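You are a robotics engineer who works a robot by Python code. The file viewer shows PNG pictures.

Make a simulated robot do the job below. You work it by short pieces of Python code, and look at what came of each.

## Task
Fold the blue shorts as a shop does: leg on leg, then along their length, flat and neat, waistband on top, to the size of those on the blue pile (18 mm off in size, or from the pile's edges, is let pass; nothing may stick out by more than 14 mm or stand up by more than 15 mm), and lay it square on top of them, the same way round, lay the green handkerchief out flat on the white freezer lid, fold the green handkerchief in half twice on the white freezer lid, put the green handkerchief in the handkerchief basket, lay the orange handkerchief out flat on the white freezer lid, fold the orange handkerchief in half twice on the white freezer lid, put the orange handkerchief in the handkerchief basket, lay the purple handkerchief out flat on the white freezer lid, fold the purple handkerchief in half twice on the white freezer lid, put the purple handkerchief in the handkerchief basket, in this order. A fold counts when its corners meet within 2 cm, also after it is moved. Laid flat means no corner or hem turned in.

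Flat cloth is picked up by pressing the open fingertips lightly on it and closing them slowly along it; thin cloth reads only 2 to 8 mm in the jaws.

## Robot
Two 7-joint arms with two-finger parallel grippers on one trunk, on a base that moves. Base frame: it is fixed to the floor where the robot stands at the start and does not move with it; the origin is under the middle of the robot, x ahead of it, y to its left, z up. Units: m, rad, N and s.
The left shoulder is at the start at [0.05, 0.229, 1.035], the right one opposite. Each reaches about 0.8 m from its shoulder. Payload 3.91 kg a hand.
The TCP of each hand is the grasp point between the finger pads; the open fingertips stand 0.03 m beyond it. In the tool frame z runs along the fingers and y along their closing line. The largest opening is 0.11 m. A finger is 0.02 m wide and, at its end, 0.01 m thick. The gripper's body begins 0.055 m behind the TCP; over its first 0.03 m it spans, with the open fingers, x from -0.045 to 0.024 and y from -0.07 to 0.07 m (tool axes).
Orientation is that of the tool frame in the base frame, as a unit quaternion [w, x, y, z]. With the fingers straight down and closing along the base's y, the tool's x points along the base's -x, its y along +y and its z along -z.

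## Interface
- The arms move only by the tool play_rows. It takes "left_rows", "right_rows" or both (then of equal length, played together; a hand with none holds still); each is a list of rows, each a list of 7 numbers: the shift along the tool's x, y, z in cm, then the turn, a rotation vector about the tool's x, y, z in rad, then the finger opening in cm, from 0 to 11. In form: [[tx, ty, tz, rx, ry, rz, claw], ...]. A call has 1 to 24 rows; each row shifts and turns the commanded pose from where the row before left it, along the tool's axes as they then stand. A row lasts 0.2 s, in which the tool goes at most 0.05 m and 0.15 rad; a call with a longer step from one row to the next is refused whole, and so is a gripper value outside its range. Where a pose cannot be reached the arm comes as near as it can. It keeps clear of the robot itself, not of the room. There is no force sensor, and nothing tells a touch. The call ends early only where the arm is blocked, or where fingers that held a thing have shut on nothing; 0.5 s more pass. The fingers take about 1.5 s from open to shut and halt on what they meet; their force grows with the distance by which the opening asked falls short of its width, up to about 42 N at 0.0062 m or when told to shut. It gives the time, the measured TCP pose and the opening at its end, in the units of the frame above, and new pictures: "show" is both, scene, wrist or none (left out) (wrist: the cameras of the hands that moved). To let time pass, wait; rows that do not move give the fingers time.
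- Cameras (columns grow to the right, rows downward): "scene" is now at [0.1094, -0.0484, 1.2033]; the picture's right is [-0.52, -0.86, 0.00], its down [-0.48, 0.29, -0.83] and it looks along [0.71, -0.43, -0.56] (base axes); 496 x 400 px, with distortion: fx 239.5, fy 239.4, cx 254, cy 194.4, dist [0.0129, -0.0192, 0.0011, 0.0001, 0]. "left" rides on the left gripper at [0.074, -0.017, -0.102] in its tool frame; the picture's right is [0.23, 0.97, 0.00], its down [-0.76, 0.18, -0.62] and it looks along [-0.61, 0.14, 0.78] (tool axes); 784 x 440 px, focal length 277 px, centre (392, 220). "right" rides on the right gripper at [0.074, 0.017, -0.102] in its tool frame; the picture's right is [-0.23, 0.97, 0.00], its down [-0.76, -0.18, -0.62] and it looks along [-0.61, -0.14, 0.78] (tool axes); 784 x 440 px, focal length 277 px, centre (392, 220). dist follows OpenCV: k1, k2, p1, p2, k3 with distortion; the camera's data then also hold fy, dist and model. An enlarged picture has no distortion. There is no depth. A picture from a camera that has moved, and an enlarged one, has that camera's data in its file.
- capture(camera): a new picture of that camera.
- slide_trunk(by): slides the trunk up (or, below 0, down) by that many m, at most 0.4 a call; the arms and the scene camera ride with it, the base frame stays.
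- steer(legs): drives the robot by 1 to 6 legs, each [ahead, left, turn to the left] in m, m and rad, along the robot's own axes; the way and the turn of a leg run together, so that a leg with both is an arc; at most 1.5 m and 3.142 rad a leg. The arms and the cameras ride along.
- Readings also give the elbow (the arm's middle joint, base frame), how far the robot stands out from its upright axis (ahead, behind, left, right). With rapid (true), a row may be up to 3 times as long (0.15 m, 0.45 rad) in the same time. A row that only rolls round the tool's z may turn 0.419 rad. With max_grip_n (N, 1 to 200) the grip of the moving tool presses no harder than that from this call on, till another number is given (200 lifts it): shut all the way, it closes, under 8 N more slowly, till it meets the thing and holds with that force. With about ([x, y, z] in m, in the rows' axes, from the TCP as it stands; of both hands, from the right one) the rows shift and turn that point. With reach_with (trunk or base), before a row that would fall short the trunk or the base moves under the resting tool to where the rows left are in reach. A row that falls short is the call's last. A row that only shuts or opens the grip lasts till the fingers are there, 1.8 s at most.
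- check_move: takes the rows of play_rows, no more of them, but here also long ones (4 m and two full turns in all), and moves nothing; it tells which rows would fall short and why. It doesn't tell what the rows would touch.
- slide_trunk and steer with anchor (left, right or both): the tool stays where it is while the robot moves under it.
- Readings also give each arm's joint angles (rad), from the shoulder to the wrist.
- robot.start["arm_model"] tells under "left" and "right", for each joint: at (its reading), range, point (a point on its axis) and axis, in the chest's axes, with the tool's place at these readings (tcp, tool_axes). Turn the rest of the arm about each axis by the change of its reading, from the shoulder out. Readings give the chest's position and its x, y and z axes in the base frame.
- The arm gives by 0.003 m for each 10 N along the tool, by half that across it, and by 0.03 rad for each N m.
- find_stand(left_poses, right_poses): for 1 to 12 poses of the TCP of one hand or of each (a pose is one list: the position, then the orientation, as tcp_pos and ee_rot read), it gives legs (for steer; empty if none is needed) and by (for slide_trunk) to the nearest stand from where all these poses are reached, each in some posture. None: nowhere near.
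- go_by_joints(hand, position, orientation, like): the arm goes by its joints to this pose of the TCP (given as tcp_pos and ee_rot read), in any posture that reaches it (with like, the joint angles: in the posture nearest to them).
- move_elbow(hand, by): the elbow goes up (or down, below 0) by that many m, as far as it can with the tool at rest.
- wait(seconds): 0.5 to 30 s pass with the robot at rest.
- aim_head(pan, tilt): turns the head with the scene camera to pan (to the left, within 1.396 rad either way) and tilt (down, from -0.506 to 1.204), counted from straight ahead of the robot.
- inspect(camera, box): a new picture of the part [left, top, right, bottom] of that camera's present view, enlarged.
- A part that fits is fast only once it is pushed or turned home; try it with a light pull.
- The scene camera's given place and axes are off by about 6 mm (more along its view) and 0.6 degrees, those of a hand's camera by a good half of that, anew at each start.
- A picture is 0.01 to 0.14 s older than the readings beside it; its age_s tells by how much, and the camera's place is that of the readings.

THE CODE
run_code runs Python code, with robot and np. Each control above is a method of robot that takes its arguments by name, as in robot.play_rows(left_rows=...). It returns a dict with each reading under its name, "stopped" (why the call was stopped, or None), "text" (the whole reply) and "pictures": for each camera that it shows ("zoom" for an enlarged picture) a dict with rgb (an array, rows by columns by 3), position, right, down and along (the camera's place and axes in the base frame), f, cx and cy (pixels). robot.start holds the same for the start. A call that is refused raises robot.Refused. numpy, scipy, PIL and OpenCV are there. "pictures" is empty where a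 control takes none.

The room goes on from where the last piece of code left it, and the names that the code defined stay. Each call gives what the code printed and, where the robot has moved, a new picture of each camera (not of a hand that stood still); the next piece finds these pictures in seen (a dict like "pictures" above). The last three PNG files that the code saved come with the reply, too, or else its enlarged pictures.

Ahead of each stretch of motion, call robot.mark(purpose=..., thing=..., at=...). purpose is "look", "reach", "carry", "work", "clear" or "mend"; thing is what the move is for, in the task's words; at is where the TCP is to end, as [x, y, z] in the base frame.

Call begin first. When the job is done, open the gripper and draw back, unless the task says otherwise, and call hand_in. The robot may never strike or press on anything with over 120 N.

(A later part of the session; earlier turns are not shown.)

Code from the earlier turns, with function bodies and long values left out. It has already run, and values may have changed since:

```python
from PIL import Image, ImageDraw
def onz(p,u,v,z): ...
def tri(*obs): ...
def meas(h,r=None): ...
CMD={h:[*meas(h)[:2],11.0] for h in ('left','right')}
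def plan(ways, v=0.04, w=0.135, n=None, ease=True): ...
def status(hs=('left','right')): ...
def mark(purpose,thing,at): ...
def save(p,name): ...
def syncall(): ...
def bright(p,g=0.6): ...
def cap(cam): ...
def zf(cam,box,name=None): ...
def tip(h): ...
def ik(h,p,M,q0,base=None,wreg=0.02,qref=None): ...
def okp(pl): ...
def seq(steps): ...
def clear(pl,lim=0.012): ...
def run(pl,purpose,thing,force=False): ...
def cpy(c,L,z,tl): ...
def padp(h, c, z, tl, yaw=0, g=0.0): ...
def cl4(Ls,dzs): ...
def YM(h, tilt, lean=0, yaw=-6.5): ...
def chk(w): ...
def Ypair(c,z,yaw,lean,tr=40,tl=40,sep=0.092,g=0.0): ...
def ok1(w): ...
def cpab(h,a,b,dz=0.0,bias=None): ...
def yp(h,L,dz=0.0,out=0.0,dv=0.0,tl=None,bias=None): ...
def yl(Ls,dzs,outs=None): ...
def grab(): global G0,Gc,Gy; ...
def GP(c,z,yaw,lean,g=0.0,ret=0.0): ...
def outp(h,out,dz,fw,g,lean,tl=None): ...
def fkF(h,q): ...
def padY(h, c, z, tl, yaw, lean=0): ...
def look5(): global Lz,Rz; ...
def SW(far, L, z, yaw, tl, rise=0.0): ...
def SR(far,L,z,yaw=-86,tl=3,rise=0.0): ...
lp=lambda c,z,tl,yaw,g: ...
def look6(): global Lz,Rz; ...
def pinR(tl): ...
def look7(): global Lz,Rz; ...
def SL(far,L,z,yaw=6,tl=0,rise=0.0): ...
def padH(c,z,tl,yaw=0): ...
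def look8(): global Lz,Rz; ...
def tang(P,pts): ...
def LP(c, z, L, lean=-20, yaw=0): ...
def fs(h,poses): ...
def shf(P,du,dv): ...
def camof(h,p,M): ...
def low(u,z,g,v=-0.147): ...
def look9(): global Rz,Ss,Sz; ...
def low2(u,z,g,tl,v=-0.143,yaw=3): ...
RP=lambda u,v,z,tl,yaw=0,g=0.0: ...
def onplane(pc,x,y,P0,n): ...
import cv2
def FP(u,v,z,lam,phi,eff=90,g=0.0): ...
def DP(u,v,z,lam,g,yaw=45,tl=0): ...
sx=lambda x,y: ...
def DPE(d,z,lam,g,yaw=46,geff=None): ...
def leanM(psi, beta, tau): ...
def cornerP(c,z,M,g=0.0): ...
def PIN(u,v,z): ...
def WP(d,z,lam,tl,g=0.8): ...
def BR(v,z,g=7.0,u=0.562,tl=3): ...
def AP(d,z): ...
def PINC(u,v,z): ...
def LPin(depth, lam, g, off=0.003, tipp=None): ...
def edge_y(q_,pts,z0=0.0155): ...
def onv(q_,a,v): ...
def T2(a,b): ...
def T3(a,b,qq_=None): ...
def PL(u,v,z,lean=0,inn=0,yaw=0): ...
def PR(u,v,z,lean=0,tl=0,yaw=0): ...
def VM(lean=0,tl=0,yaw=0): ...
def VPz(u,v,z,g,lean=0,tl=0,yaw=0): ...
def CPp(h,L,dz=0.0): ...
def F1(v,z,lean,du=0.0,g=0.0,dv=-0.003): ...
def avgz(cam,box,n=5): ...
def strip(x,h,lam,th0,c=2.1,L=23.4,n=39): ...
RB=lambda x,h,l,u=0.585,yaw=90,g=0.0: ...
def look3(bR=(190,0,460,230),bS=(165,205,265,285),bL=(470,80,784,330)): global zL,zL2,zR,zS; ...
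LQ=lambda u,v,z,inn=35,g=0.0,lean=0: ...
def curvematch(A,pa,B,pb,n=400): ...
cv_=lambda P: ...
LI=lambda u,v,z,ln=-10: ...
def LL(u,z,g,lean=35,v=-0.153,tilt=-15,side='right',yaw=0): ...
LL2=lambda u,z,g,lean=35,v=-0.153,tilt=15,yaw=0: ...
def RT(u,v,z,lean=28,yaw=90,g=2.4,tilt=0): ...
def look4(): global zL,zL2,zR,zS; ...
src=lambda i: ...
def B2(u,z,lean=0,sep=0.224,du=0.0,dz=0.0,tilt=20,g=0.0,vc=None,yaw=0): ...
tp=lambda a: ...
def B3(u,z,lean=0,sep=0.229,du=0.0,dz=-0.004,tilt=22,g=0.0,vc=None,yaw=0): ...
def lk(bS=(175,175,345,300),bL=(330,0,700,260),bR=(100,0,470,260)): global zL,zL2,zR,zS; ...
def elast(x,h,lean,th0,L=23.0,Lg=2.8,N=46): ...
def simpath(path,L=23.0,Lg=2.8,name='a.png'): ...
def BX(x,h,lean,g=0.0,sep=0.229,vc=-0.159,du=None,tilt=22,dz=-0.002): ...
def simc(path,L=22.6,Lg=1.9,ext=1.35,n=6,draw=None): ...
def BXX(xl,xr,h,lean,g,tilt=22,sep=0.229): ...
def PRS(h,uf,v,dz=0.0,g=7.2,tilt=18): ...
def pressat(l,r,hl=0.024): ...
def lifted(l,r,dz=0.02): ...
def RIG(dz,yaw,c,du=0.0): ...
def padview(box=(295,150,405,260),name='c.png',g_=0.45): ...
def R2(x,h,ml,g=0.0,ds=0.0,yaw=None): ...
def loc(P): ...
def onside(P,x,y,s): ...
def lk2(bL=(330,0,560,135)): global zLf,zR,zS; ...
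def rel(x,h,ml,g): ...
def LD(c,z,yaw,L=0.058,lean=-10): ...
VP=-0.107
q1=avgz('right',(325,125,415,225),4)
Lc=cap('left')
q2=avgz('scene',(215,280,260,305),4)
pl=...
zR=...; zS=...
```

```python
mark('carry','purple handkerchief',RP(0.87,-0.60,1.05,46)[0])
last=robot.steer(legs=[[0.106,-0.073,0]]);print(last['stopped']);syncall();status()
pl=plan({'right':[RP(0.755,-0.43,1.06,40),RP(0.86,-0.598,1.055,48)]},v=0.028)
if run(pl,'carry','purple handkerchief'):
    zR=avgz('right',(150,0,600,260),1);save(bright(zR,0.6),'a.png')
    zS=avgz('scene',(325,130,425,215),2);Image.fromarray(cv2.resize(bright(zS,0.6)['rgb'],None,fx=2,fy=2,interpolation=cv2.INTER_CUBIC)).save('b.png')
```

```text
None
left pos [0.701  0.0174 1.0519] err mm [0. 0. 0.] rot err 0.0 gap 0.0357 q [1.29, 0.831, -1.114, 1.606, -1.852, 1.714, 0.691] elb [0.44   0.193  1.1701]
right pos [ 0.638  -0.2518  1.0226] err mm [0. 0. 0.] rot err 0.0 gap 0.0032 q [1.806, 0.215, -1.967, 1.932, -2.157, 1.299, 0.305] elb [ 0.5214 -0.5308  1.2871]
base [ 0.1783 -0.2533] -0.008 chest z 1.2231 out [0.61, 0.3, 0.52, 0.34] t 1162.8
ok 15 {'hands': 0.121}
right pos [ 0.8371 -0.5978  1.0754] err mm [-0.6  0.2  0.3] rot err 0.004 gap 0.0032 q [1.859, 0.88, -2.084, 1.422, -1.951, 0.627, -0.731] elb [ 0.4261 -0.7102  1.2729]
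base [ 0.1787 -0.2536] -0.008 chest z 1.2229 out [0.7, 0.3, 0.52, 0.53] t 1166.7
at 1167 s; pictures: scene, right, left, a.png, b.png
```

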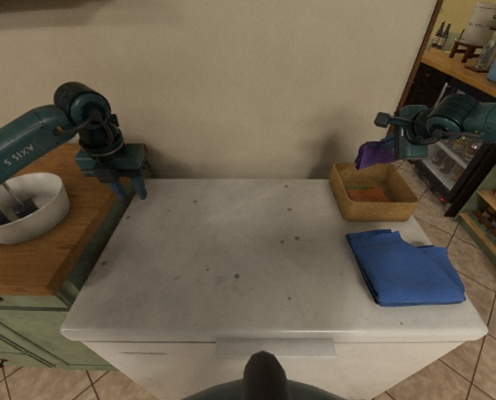

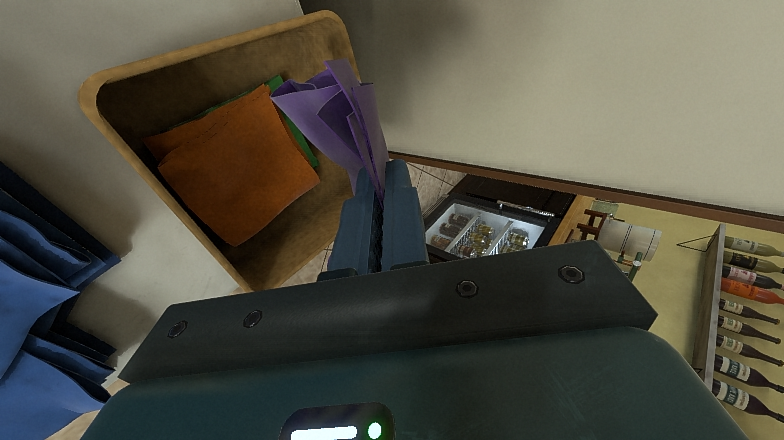

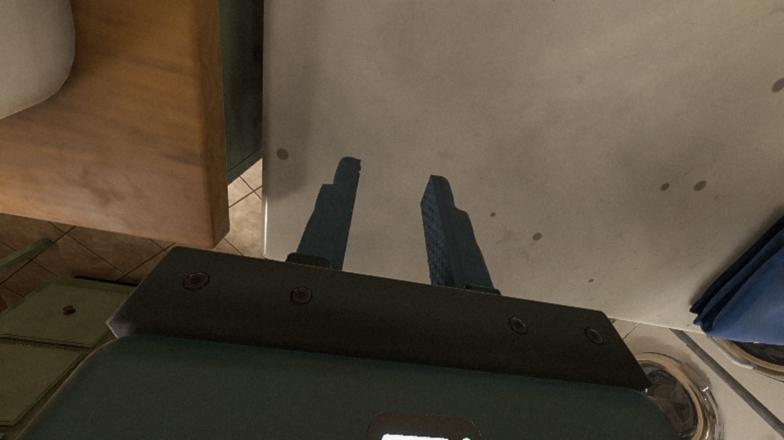

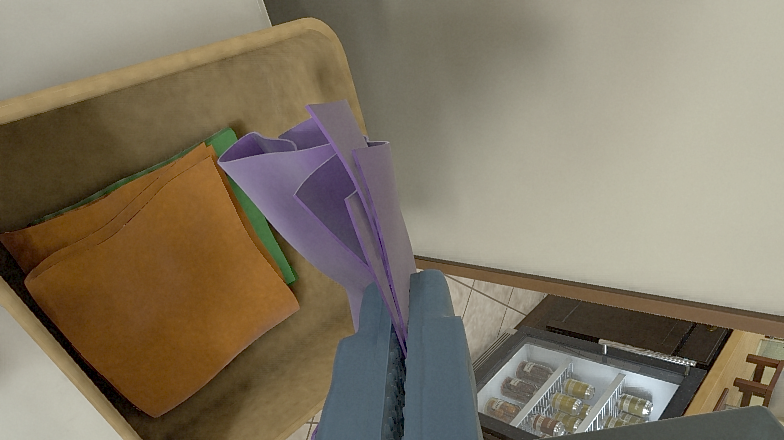

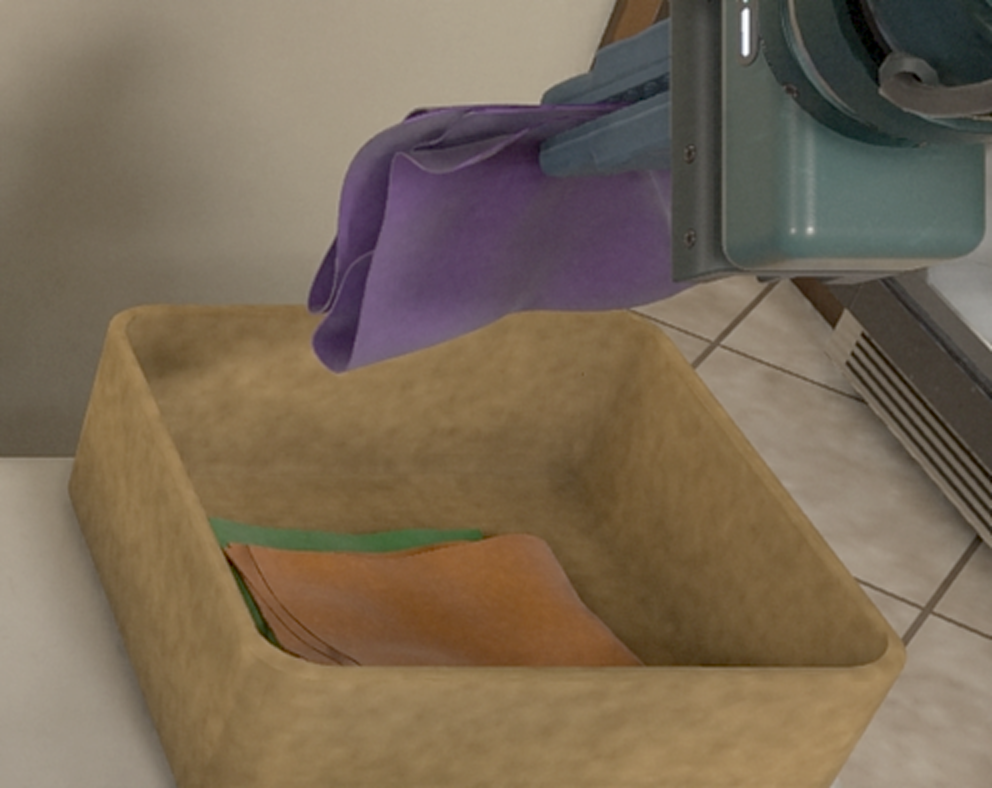

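```python
p,M,g=meas('right');tipR=p+0.03*M[:,2];print('tips',tipR)
for nm,a,b in [('lowtube',(345,371),(218,160)),('lowtube2',(314,340),(255,132)),('c1',(396,152),(296,194)),('uptube',(315,312),(279,137))]:
    X,e=tri((zS,a[0]/2,a[1]/2),(zR,*b));print(nm,X,np.round((X-tipR)*100,1),e)
for nm,a,b in [('or c',(226,547),(203,143)),('or FR',(530,535),(299,308)),('green FL',(212,519),(230,128)),('green FR',(481,531),(297,280))]:
    print(nm,tri((zS,a[0]/2,a[1]/2),(zR,*b)))
print('or NL',onz(zR,0,236,0.866),onz(zR,25,280,0.872),'NR',onz(zR,157,416,0.868))
print('rim',[np.round(onz(zS,a[0]/2,a[1]/2,0.925),3) for a in [(130,320),(640,322),(880,655),(290,660)]])
edgeS=[(345,371),(400,355),(460,330),(520,312),(600,310),(650,305),(690,285)]
print(np.round((curvematch(zR,[(250,205),(280,240),(310,265),(340,288)],zS,[(x/2,y/2) for x,y in edgeS])-np.r_[tipR,0])*100,1))
```

```text
tips [ 0.8594 -0.5979  1.0553]
lowtube [ 0.8539 -0.5543  0.9796] [-0.5  4.4 -7.6] [0.0022, 0.0022]
lowtube2 [ 0.8721 -0.5507  0.979 ] [ 1.3  4.7 -7.6] [0.0023, 0.0023]
c1 [ 0.8334 -0.5453  1.0655] [-2.6  5.3  1. ] [0.006, 0.006]
uptube [ 0.8789 -0.5532  0.9842] [ 1.9  4.5 -7.1] [0.0007, 0.0007]
or c (array([ 0.899 , -0.5598,  0.8701]), [0.0006, 0.0006])
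or FR (array([ 0.9144, -0.6789,  0.8621]), [0.0006, 0.0006])
green FL (array([ 0.9175, -0.5591,  0.8689]), [0.0021, 0.0021])
green FR (array([ 0.9246, -0.6646,  0.8558]), [0.0015, 0.0015])
or NL [ 0.7921 -0.5642  0.866 ] [ 0.7881 -0.5838  0.872 ] NR [ 0.7954 -0.6838  0.868 ]
rim [array([ 0.961, -0.53 ,  0.925]), array([ 0.959, -0.714,  0.925]), array([ 0.781, -0.71 ,  0.925]), array([ 0.78 , -0.531,  0.925])]
[[ 0.   2.7 -7.6  0. ]
 [ 0.3  1.2 -7.1  0. ]
 [ 1.1 -0.4 -7.1  0. ]
 [ 2.3 -2.3 -7.5  0. ]]
at 1167 s; pictures: none, as the robot has not moved
```

```python
TB=[RP(0.905,-0.608,1.02,53),RP(0.929,-0.614,0.975,56),RP(0.931,-0.614,0.952,56)]
TB2=[RP(0.918,-0.614,0.941,53),RP(0.898,-0.615,0.934,49),RP(0.876,-0.616,0.917,41),RP(0.860,-0.617,0.901,33),RP(0.852,-0.617,0.889,27)]
pa=plan({'right':TB+TB2},v=0.01,w=0.07);print(okp(pa),clear(pa))
qq=np.array(last['right_joint angles'])
for w in TB+TB2:
    qq,e1,e2_,el=ik('right',w[0],w[1],qq);print(round(e1*1000,1),np.round(qq,2))
pl=plan({'right':TB},v=0.012,w=0.07)
if okp(pa)=='ok' and run(pl,'carry','purple handkerchief'):
    zR=avgz('right',(200,0,560,260),1);save(bright(zR,0.6),'a.png')
    zS=avgz('scene',(325,145,420,225),2);Image.fromarray(cv2.resize(bright(zS,0.6)['rgb'],None,fx=2,fy=2,interpolation=cv2.INTER_CUBIC)).save('b.png')
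```

```text
ok {'hands': 0.441, 'right-bk_near': 0.005}
0.0 [ 1.71  0.77 -2.07  1.19 -2.01  0.44 -0.71]
0.0 [ 1.56  0.68 -2.04  0.99 -2.1   0.29 -0.65]
0.0 [ 1.5   0.65 -2.03  0.93 -2.13  0.26 -0.63]
0.0 [ 1.51  0.67 -2.06  0.98 -2.06  0.29 -0.68]
0.0 [ 1.55  0.71 -2.08  1.06 -1.98  0.34 -0.74]
0.0 [ 1.55  0.73 -2.05  1.07 -1.76  0.47 -0.97]
0.0 [ 1.52  0.7  -2.01  1.01 -1.59  0.61 -1.15]
0.0 [ 1.49  0.66 -1.97  0.92 -1.49  0.72 -1.26]
ok 12 {'hands': 0.441}
right pos [ 0.906  -0.6138  0.9694] err mm [-0.1  0.2  0.6] rot err 0.005 gap 0.0032 q [1.492, 0.66, -2.009, 0.935, -2.147, 0.267, -0.632] elb [ 0.4754 -0.658   1.1938]
base [ 0.1787 -0.2536] -0.008 chest z 1.2229 out [0.77, 0.3, 0.52, 0.47] t 1169.9
at 1170 s; pictures: scene, right, a.png, b.png
```

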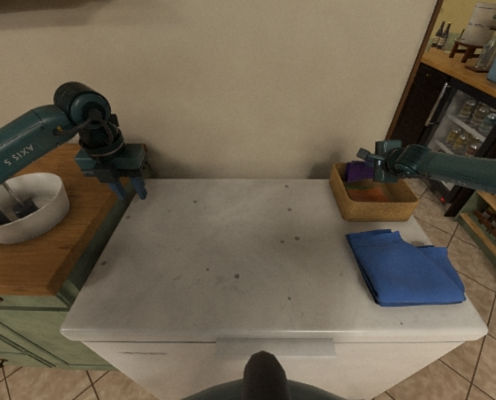

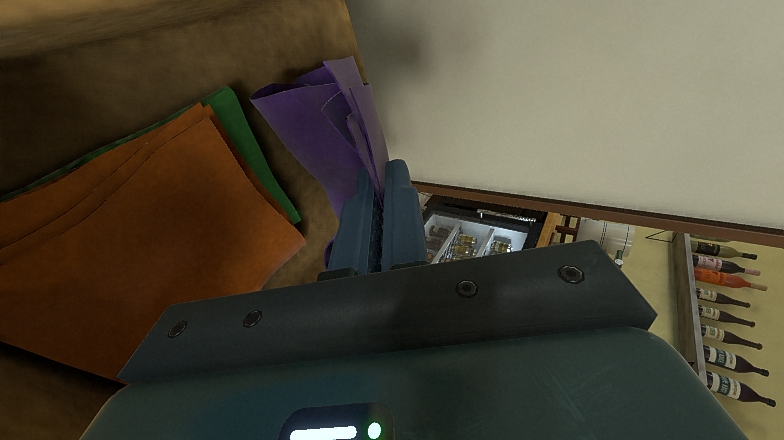

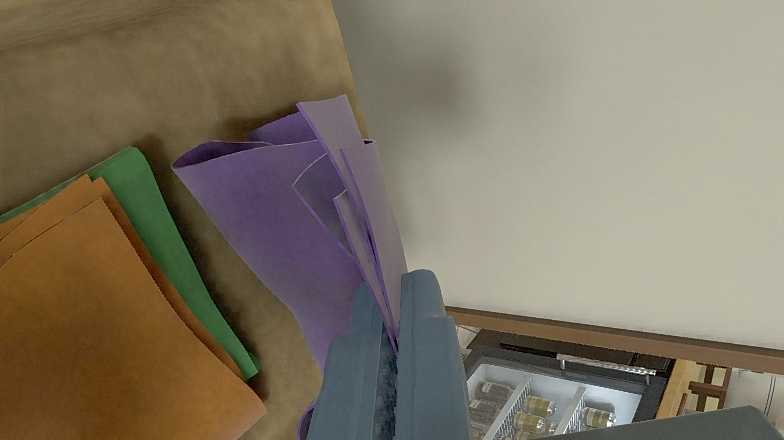

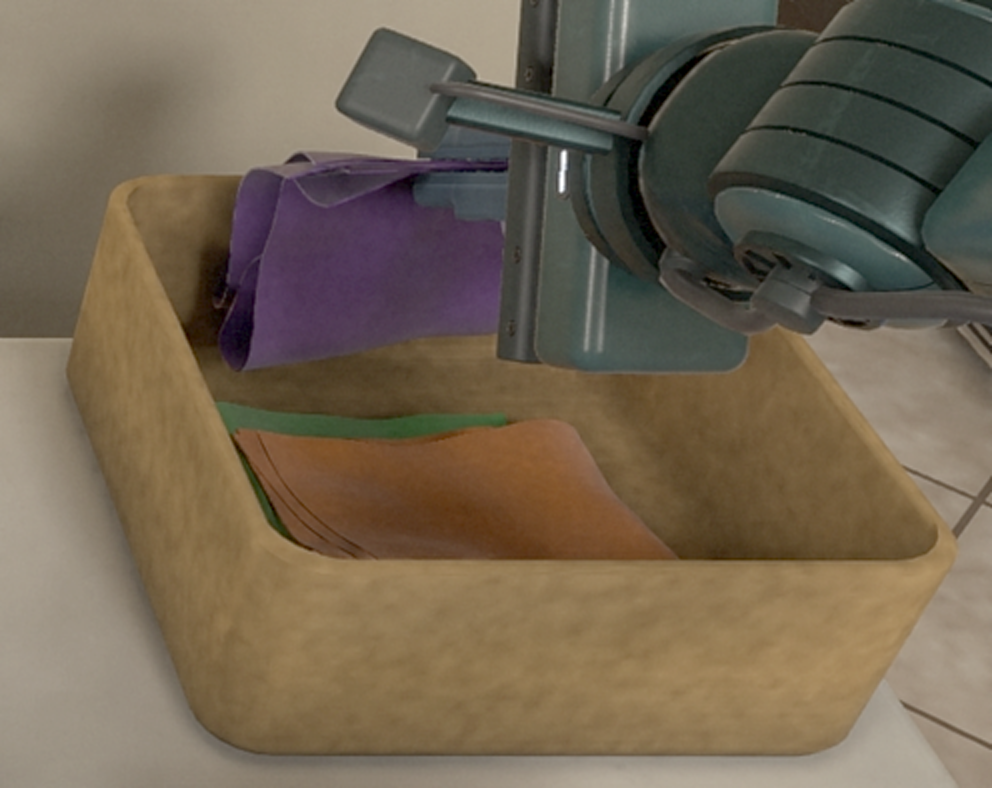

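```python
for nm,a,b in [('lowtube',(243,370),(171,166)),('lowtube2',(219,340),(205,142)),('uptube',(216,305),(246,138)),('c1',(322,207),(292,186)),('green FL',(217,402),(135,147)),('green FR',(506,415),(258,372)),('or c',(235,431),(88,174))]:
    X,e=tri((zS,a[0]/2,a[1]/2),(zR,*b));print(nm,X,e)
edgeS=[(243,370),(300,362),(360,350),(420,337),(495,333)]
print(np.round(curvematch(zR,[(200,205),(235,250),(270,290),(300,322)],zS,[(x/2,y/2) for x,y in edgeS]),4))
```

```text
lowtube [ 0.9192 -0.5654  0.8814] [0.0013, 0.0013]
lowtube2 [ 0.9348 -0.5622  0.8819] [0.0006, 0.0006]
uptube [ 0.9489 -0.5649  0.8859] [0.0002, 0.0002]
c1 [ 0.9004 -0.565   0.9606] [0.0005, 0.0005]
green FL [ 0.9169 -0.5584  0.8696] [0.0017, 0.0017]
green FR [ 0.9234 -0.6641  0.8564] [0.0017, 0.0017]
or c [ 0.8991 -0.5597  0.8709] [0.0009, 0.0009]
[[ 0.9247 -0.5794  0.8782  0.    ]
 [ 0.929  -0.5989  0.8786  0.    ]
 [ 0.9354 -0.6205  0.8786  0.    ]
 [ 0.9445 -0.6435  0.8754  0.    ]]
at 1170 s; pictures: none, as the robot has not moved
```

```python
TB2=[RP(0.928,-0.614,0.938,55),RP(0.914,-0.6145,0.930,50),RP(0.895,-0.615,0.925,44)]
TB3=[RP(0.875,-0.616,0.913,37),RP(0.860,-0.617,0.900,30),RP(0.853,-0.617,0.889,25)]
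pa=plan({'right':TB2+TB3},v=0.007,w=0.06);print(okp(pa),clear(pa))
pl=plan({'right':TB2},v=0.007,w=0.055)
if run(pl,'carry','purple handkerchief'):
    zR=avgz('right',(200,0,560,260),1);save(bright(zR,0.6),'a.png')
    zS=avgz('scene',(325,145,420,225),2);Image.fromarray(cv2.resize(bright(zS,0.6)['rgb'],None,fx=2,fy=2,interpolation=cv2.INTER_CUBIC)).save('b.png')
```

```text
ok {'hands': 0.465, 'right-bk_near': 0.004}
ok 7 {'hands': 0.465, 'right-bk_near': 0.004}
right pos [ 0.8744 -0.6147  0.9466] err mm [0.2 0.3 0. ] rot err 0.005 gap 0.0032 q [1.548, 0.681, -2.077, 0.997, -1.73, 0.417, -0.974] elb [ 0.4733 -0.664   1.2071]
base [ 0.1787 -0.2536] -0.008 chest z 1.2226 out [0.74, 0.3, 0.52, 0.48] t 1172.3
at 1173 s; pictures: scene, right, a.png, b.png
```

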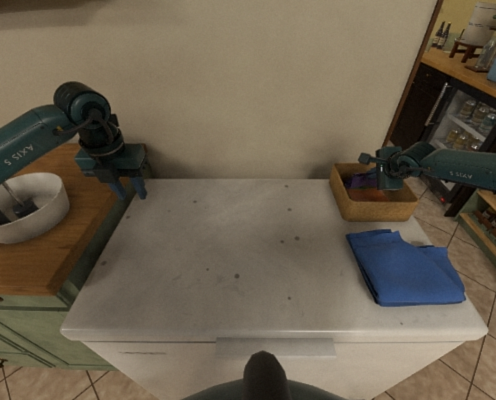

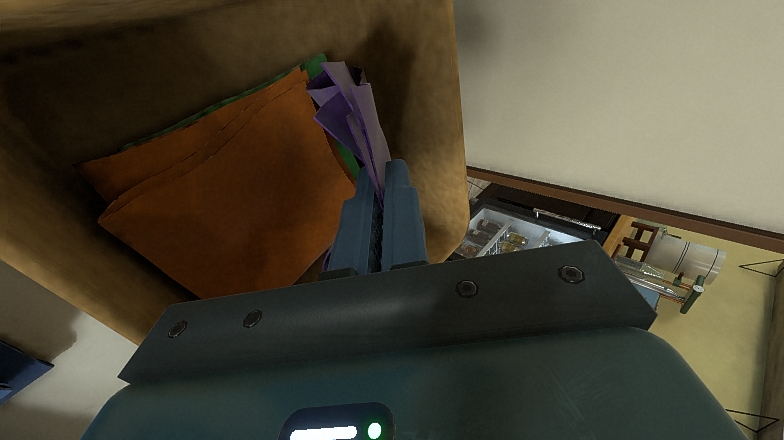

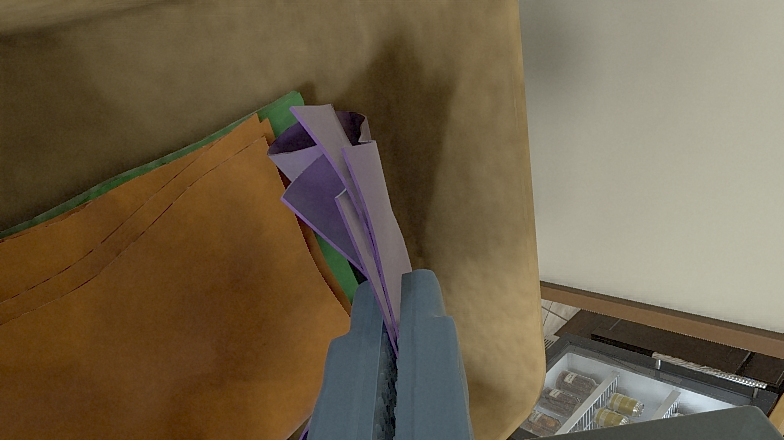

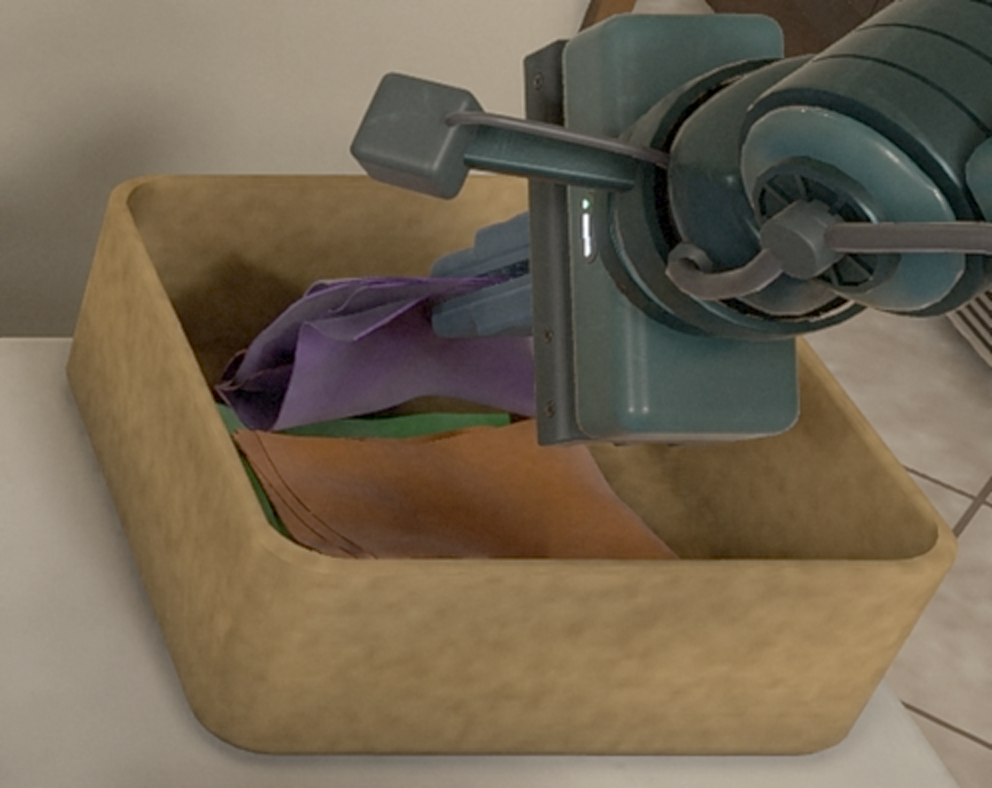

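```python
q1=avgz('right',(310,45,400,145),3);save(bright(q1,0.5),'a.png')
q2=avgz('scene',(340,168,380,195),4);Image.fromarray(cv2.resize(bright(q2,0.5)['rgb'],None,fx=2,fy=2,interpolation=cv2.INTER_CUBIC)).save('b.png')
for nm,a,b in [('low belly',(279,425),(268,153)),('c1',(328,342),(281,200)),('bend',(298,325),(322,153)),('far',(220,388),(350,112))]:
    X,e=tri((zS,a[0]/2,a[1]/2),(zR,*b));print(nm,X,e)
```

```text
low belly [ 0.893  -0.5699  0.8787] [0.0015, 0.0015]
c1 [ 0.8687 -0.5674  0.9308] [0.002, 0.002]
bend [ 0.887  -0.5646  0.9236] [0.001, 0.001]
far [ 0.9474 -0.5727  0.8514] [0.0018, 0.0018]
at 1173 s; pictures: a.png, b.png
```

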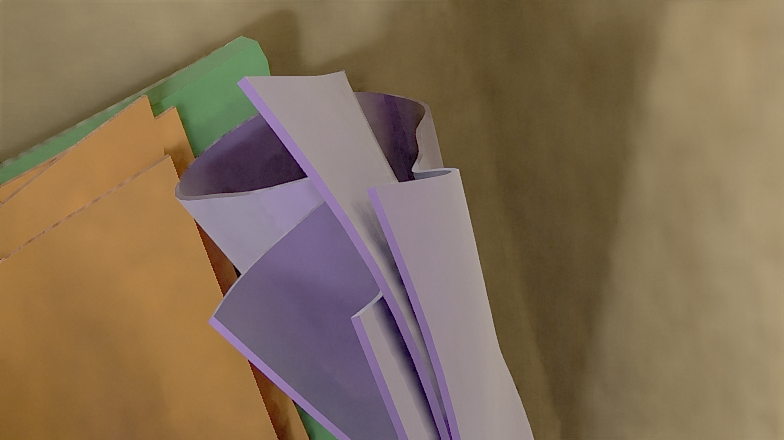

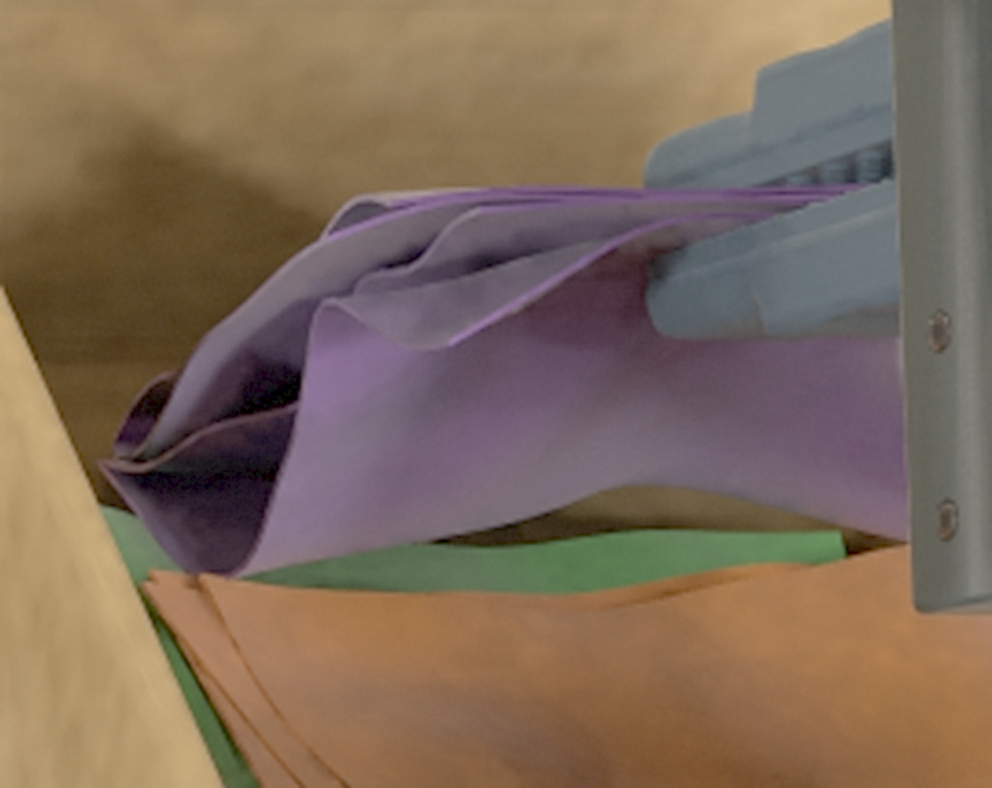

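```python
TB3=[RP(0.876,-0.6155,0.913,36.5),RP(0.862,-0.616,0.900,29.5)]
pl=plan({'right':TB3},v=0.006,w=0.05)
if run(pl,'carry','purple handkerchief'):
    zR=avgz('right',(200,0,560,260),1);save(bright(zR,0.6),'a.png')
    zS=avgz('scene',(335,160,405,215),3);Image.fromarray(cv2.resize(bright(zS,0.55)['rgb'],None,fx=2,fy=2,interpolation=cv2.INTER_CUBIC)).save('b.png')
    q1=avgz('right',(310,40,430,160),3);save(bright(q1,0.5),'c.png')
```

```text
ok 6 {'hands': 0.465, 'right-bk_near': 0.007}
right pos [ 0.847  -0.6163  0.9264] err mm [-0.3 -0.3  0.3] rot err 0.006 gap 0.0032 q [1.525, 0.66, -2.014, 0.93, -1.482, 0.675, -1.237] elb [ 0.4767 -0.6586  1.2019]
base [ 0.1787 -0.2536] -0.008 chest z 1.2226 out [0.7, 0.3, 0.52, 0.47] t 1174.2
at 1174 s; pictures: scene, right, a.png, b.png, c.png
```

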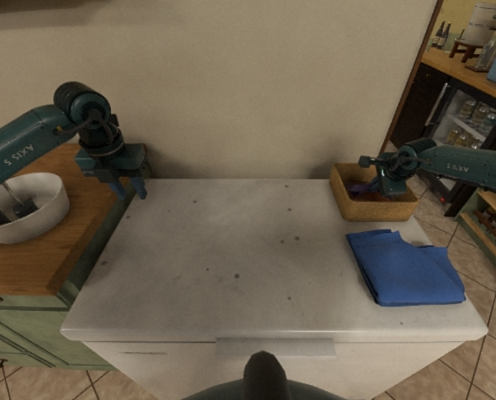

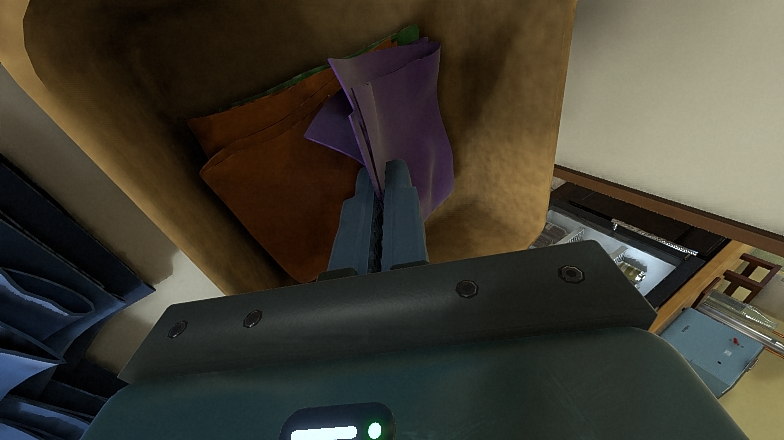

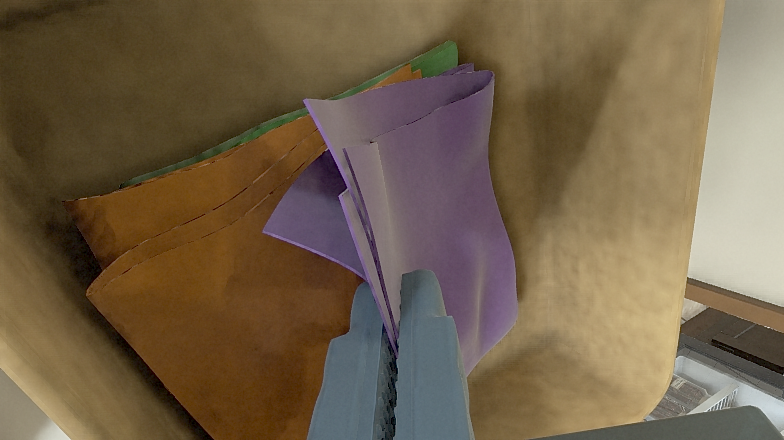

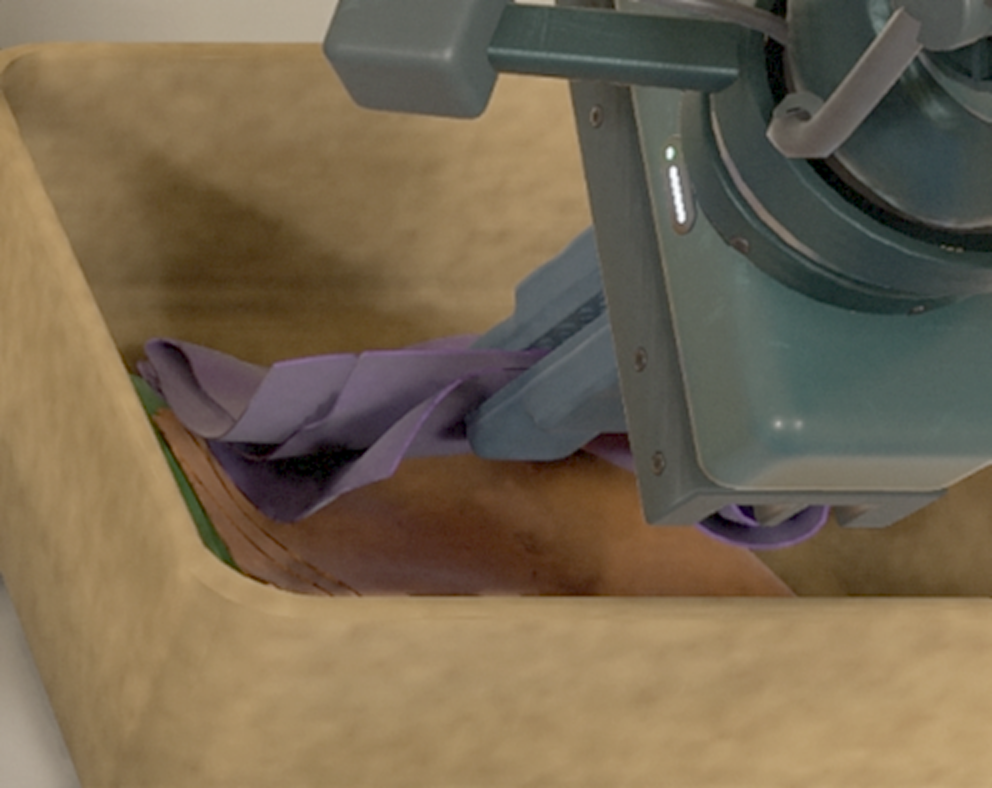

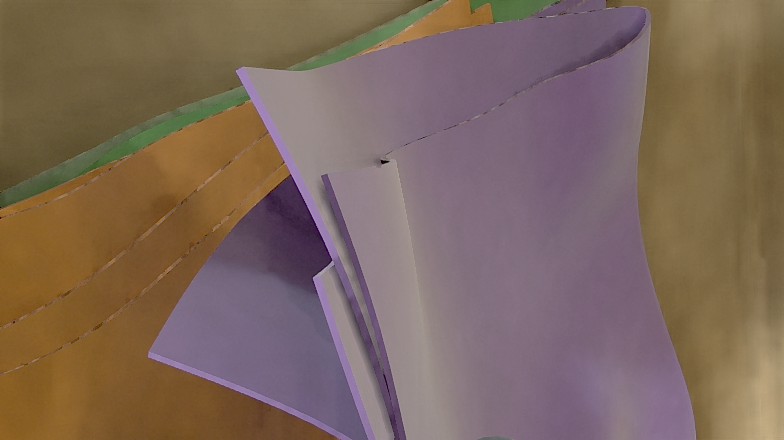

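```python
for nm,a,b in [('c1',(392,475),(263,232)),('c3',(274,364),(304,100)),('c2',(360,353),(344,149)),('c4',(360,353),(339,196)),('top tube',(155,340),(492,72)),('low tube',(136,368),(473,65))]:
    X,e=tri((zS,a[0]/2,a[1]/2),(zR,*b));print(nm,X,e)
h1=[(392,475),(345,492),(320,505),(290,522),(260,510),(230,475),(207,440)]
print(np.round(curvematch(zR,[(275,210),(290,188),(308,168),(325,152)],zS,[(x/2,y/2) for x,y in h1]),4))
h3=[(274,364),(255,395),(232,428),(215,439),(195,430),(170,400),(148,355)]
print(np.round(curvematch(zR,[(330,100),(360,92),(400,82),(440,76)],zS,[(x/2,y/2) for x,y in h3]),4))
```

```text
c1 [ 0.8298 -0.578   0.9108] [0.0017, 0.0017]
c3 [ 0.8437 -0.5531  0.9301] [0.0012, 0.0012]
c2 [ 0.8451 -0.5661  0.9335] [0.0055, 0.0055]
c4 [ 0.8438 -0.5703  0.9326] [0.0012, 0.0012]
top tube [ 0.9305 -0.5696  0.8675] [0.0012, 0.0012]
low tube [ 0.9283 -0.5664  0.8604] [0.0009, 0.0009]
[[ 0.8368 -0.5757  0.8999  0.    ]
 [ 0.8451 -0.575   0.8878  0.    ]
 [ 0.855  -0.5743  0.8761  0.    ]
 [ 0.8628 -0.5727  0.8724  0.    ]]
[[ 0.8615 -0.5575  0.8945  0.    ]
 [ 0.8737 -0.5591  0.8856  0.    ]
 [ 0.8899 -0.5609  0.8788  0.    ]
 [ 0.9075 -0.5638  0.8727  0.    ]]
at 1174 s; pictures: none, as the robot has not moved
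```

```python
TB4=[RP(0.856,-0.6205,0.894,26.5),RP(0.851,-0.6225,0.887,23.5)]
pl=plan({'right':TB4},v=0.004,w=0.04)
if run(pl,'carry','purple handkerchief'):
    zR=avgz('right',(200,0,560,260),1);save(bright(zR,0.6),'a.png')
    zS=avgz('scene',(335,160,405,215),3);Image.fromarray(cv2.resize(bright(zS,0.55)['rgb'],None,fx=2,fy=2,interpolation=cv2.INTER_CUBIC)).save('b.png')
    q1=avgz('right',(300,40,420,160),3);save(bright(q1,0.5),'c.png')
```

```text
ok 4 {'hands': 0.468}
right pos [ 0.8388 -0.6227  0.915 ] err mm [-0.2 -0.2  0.5] rot err 0.004 gap 0.0032 q [1.491, 0.623, -1.976, 0.824, -1.388, 0.792, -1.36] elb [ 0.4818 -0.6485  1.193 ]
base [ 0.1787 -0.2536] -0.008 chest z 1.2226 out [0.7, 0.3, 0.52, 0.46] t 1175.3
at 1175 s; pictures: scene, right, a.png, b.png, c.png
```

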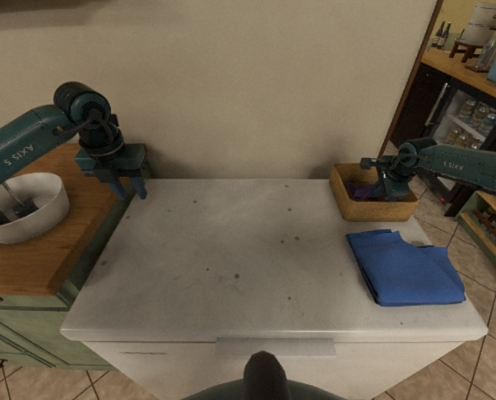

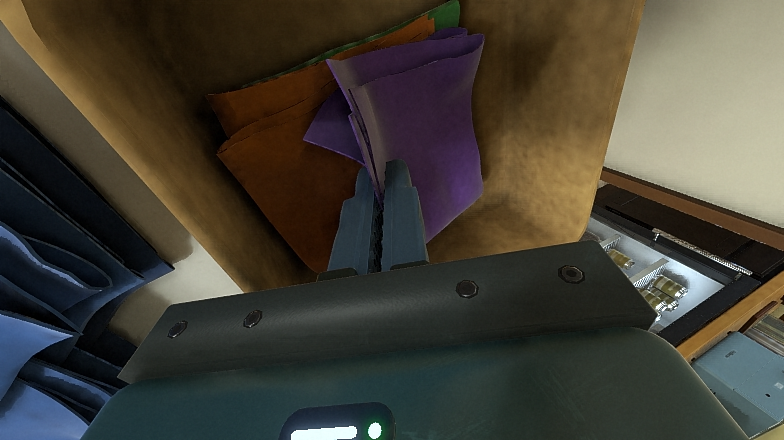

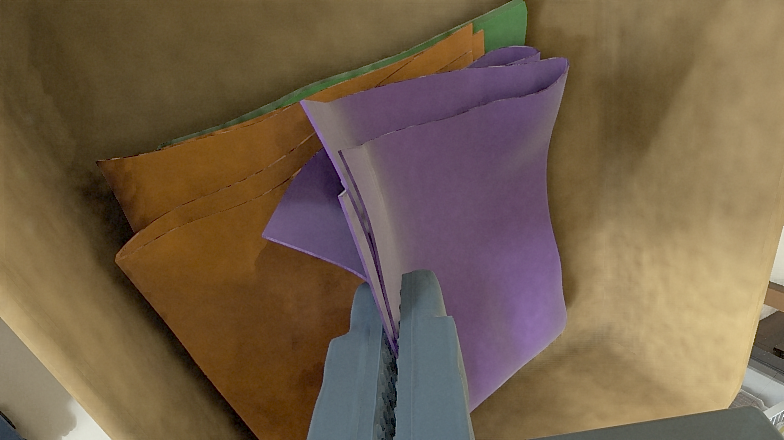

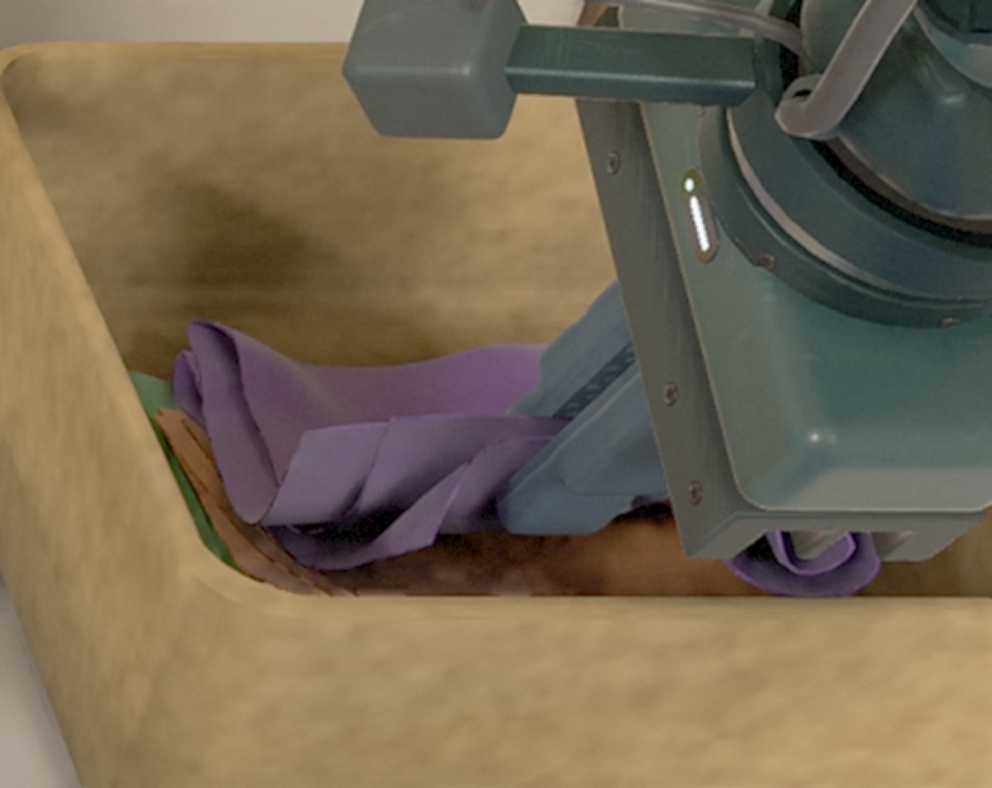

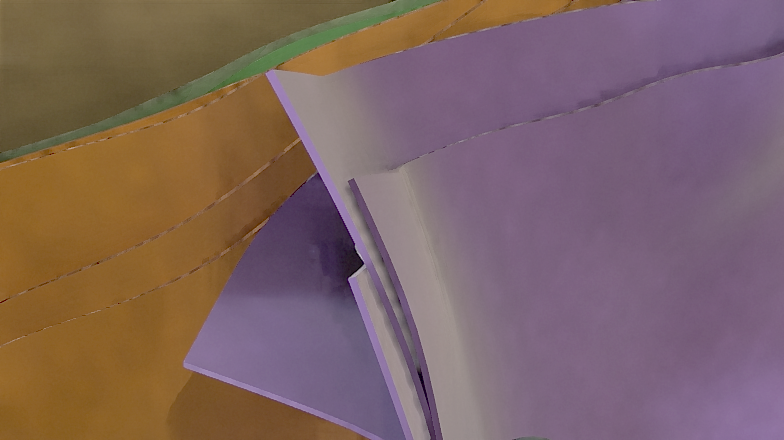

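```python
for nm,a,b in [('c1',(434,543),(261,236)),('c3',(305,434),(300,101)),('c4',(390,418),(338,196)),('top tube',(197,322),(567,58)),('low tube',(180,355),(540,50))]:
    X,e=tri((zS,a[0]/2,a[1]/2),(zR,*b));print(nm,X,e)
h1=[(434,543),(400,553),(365,562),(335,568),(305,560),(275,528)]
print(np.round(curvematch(zR,[(275,209),(290,186),(305,167),(322,150)],zS,[(x/2,y/2) for x,y in h1]),4))
h3=[(305,434),(290,470),(275,505),(258,523),(240,512),(218,460),(203,395),(190,335)]
print(np.round(curvematch(zR,[(330,101),(370,89),(420,77),(470,68)],zS,[(x/2,y/2) for x,y in h3]),4))
p,M,g=meas('right');print(p+0.03*M[:,2])
```

```text
c1 [ 0.8193 -0.5857  0.901 ] [0.0021, 0.0021]
c3 [ 0.8355 -0.56    0.9179] [0.0014, 0.0014]
c4 [ 0.8362 -0.5771  0.9212] [0.0014, 0.0014]
top tube [ 0.9225 -0.5741  0.8795] [0.0013, 0.0013]
low tube [ 0.9184 -0.5707  0.8726] [0.0011, 0.0011]
[[ 0.8261 -0.5818  0.8904  0.    ]
 [ 0.8326 -0.5797  0.8825  0.    ]
 [ 0.8389 -0.5777  0.877   0.    ]
 [ 0.8454 -0.5757  0.8742  0.    ]]
[[ 0.8502 -0.5643  0.8807  0.    ]
 [ 0.8623 -0.565   0.8777  0.    ]
 [ 0.8771 -0.5661  0.8775  0.    ]
 [ 0.8918 -0.5678  0.8788  0.    ]]
[ 0.8508 -0.6226  0.8875]
at 1175 s; pictures: none, as the robot has not moved
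```

```python
w0=tuple(CMD['right']);Mw=w0[1];p1=w0[0]+Mw[:,1]*0.005
out=[(p1+np.array([-0.008,0,0.009]),Mw,1.4),(p1+np.array([-0.019,0,0.02]),Mw,1.4),(p1+np.array([-0.028,0,0.036]),Mw,1.5),RP(0.822,-0.63,0.965,23,0,2.5)]
pl=seq([({'right':[(w0[0]+Mw[:,1]*0.0025,Mw,0.8),(p1,Mw,1.3),(p1,Mw,1.3)]},dict(raw=True)),({'right':out},dict(v=0.008))])
if run(pl,'clear','purple handkerchief'):
    zR=avgz('right',(230,0,560,240),2);save(bright(zR,0.55),'a.png')
    zS=avgz('scene',(335,160,405,215),3);Image.fromarray(cv2.resize(bright(zS,0.55)['rgb'],None,fx=2,fy=2,interpolation=cv2.INTER_CUBIC)).save('b.png')
```

```text
ok 14 {'hands': 0.466}
right pos [ 0.81   -0.6297  0.9926] err mm [-0.2  0.3 -0. ] rot err 0.007 gap 0.0261 q [1.695, 0.794, -2.004, 1.127, -1.475, 0.915, -1.225] elb [ 0.451  -0.6908  1.2429]
base [ 0.1787 -0.2536] -0.008 chest z 1.2226 out [0.67, 0.3, 0.52, 0.5] t 1178.8
at 1179 s; pictures: scene, right, a.png, b.png
```

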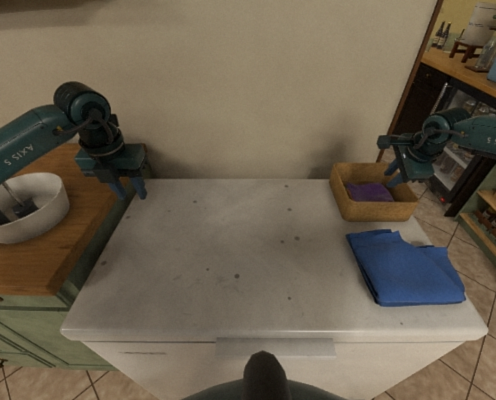

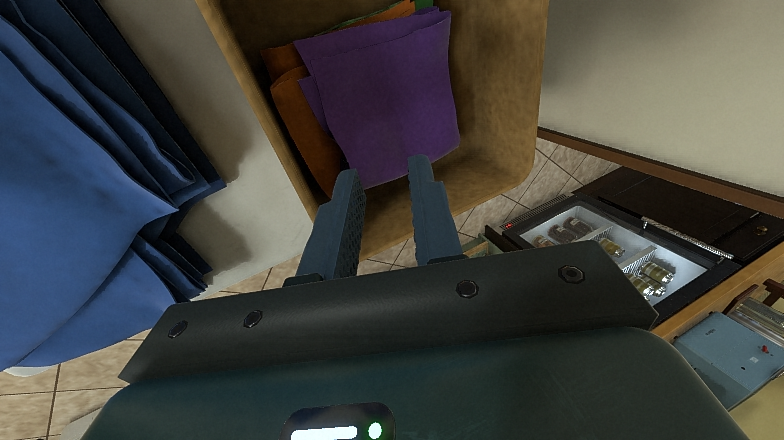

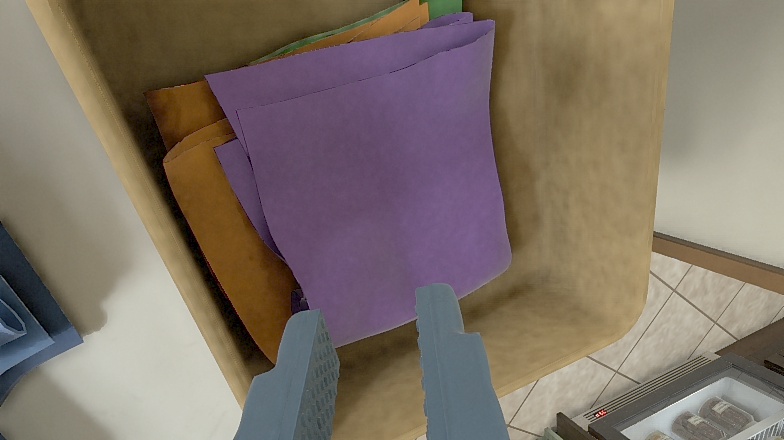

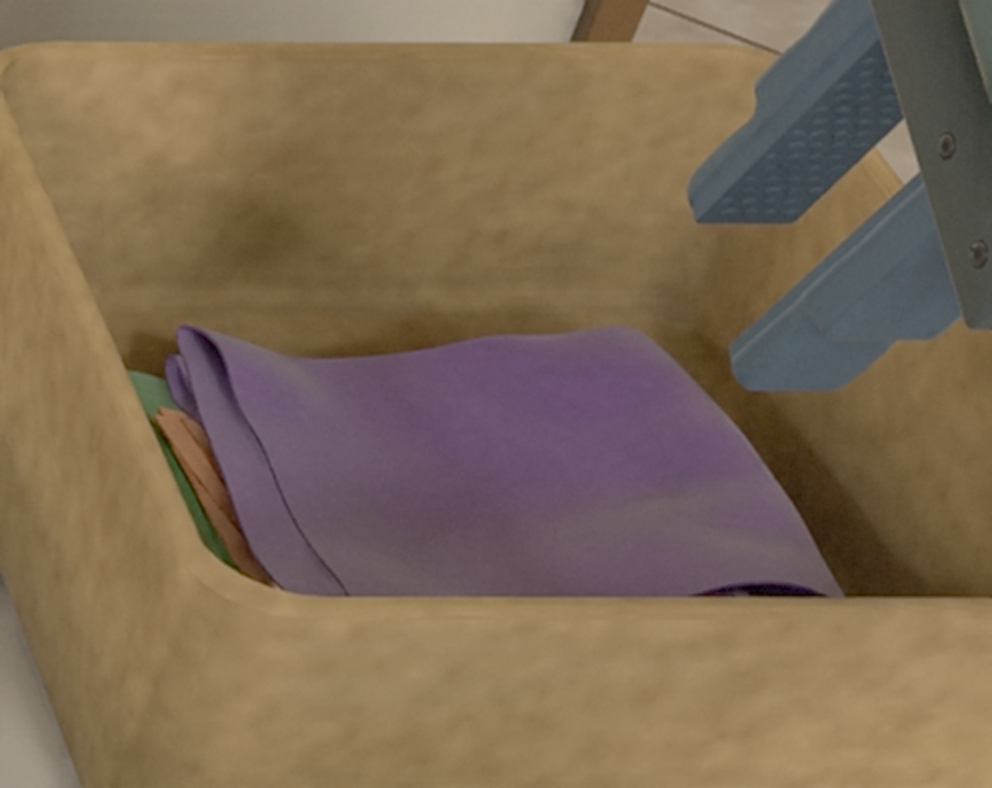

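```python
q1=avgz('right',(275,28,355,108),5);save(bright(q1,0.5),'c.png')
for z in (0.872,0.876,0.88):
    P={'c3':onz(zR,205,75,z+0.002),'c2':onz(zR,236,110,z+0.005),'c1':onz(zR,214,148,z)}
    print(z,{k:np.round(v,4) for k,v in P.items()},[(a,b,round(np.linalg.norm(P[a]-P[b])*100,2)) for a in P for b in P if a<b])
print(zR['position'])
```

```text
0.872 {'c3': array([ 0.8119, -0.5619,  0.874 ]), 'c2': array([ 0.8175, -0.5744,  0.877 ]), 'c1': array([ 0.8053, -0.5841,  0.872 ])} [('c2', 'c3', np.float64(1.4)), ('c1', 'c3', np.float64(2.33)), ('c1', 'c2', np.float64(1.64))]
0.876 {'c3': array([ 0.8115, -0.5618,  0.878 ]), 'c2': array([ 0.817 , -0.5741,  0.881 ]), 'c1': array([ 0.805 , -0.5836,  0.876 ])} [('c2', 'c3', np.float64(1.37)), ('c1', 'c3', np.float64(2.29)), ('c1', 'c2', np.float64(1.61))]
0.88 {'c3': array([ 0.8111, -0.5617,  0.882 ]), 'c2': array([ 0.8165, -0.5737,  0.885 ]), 'c1': array([ 0.8047, -0.5831,  0.88  ])} [('c2', 'c3', np.float64(1.35)), ('c1', 'c3', np.float64(2.25)), ('c1', 'c2', np.float64(1.59))]
[ 0.7902 -0.5563  1.0945]
at 1179 s; pictures: c.png
```

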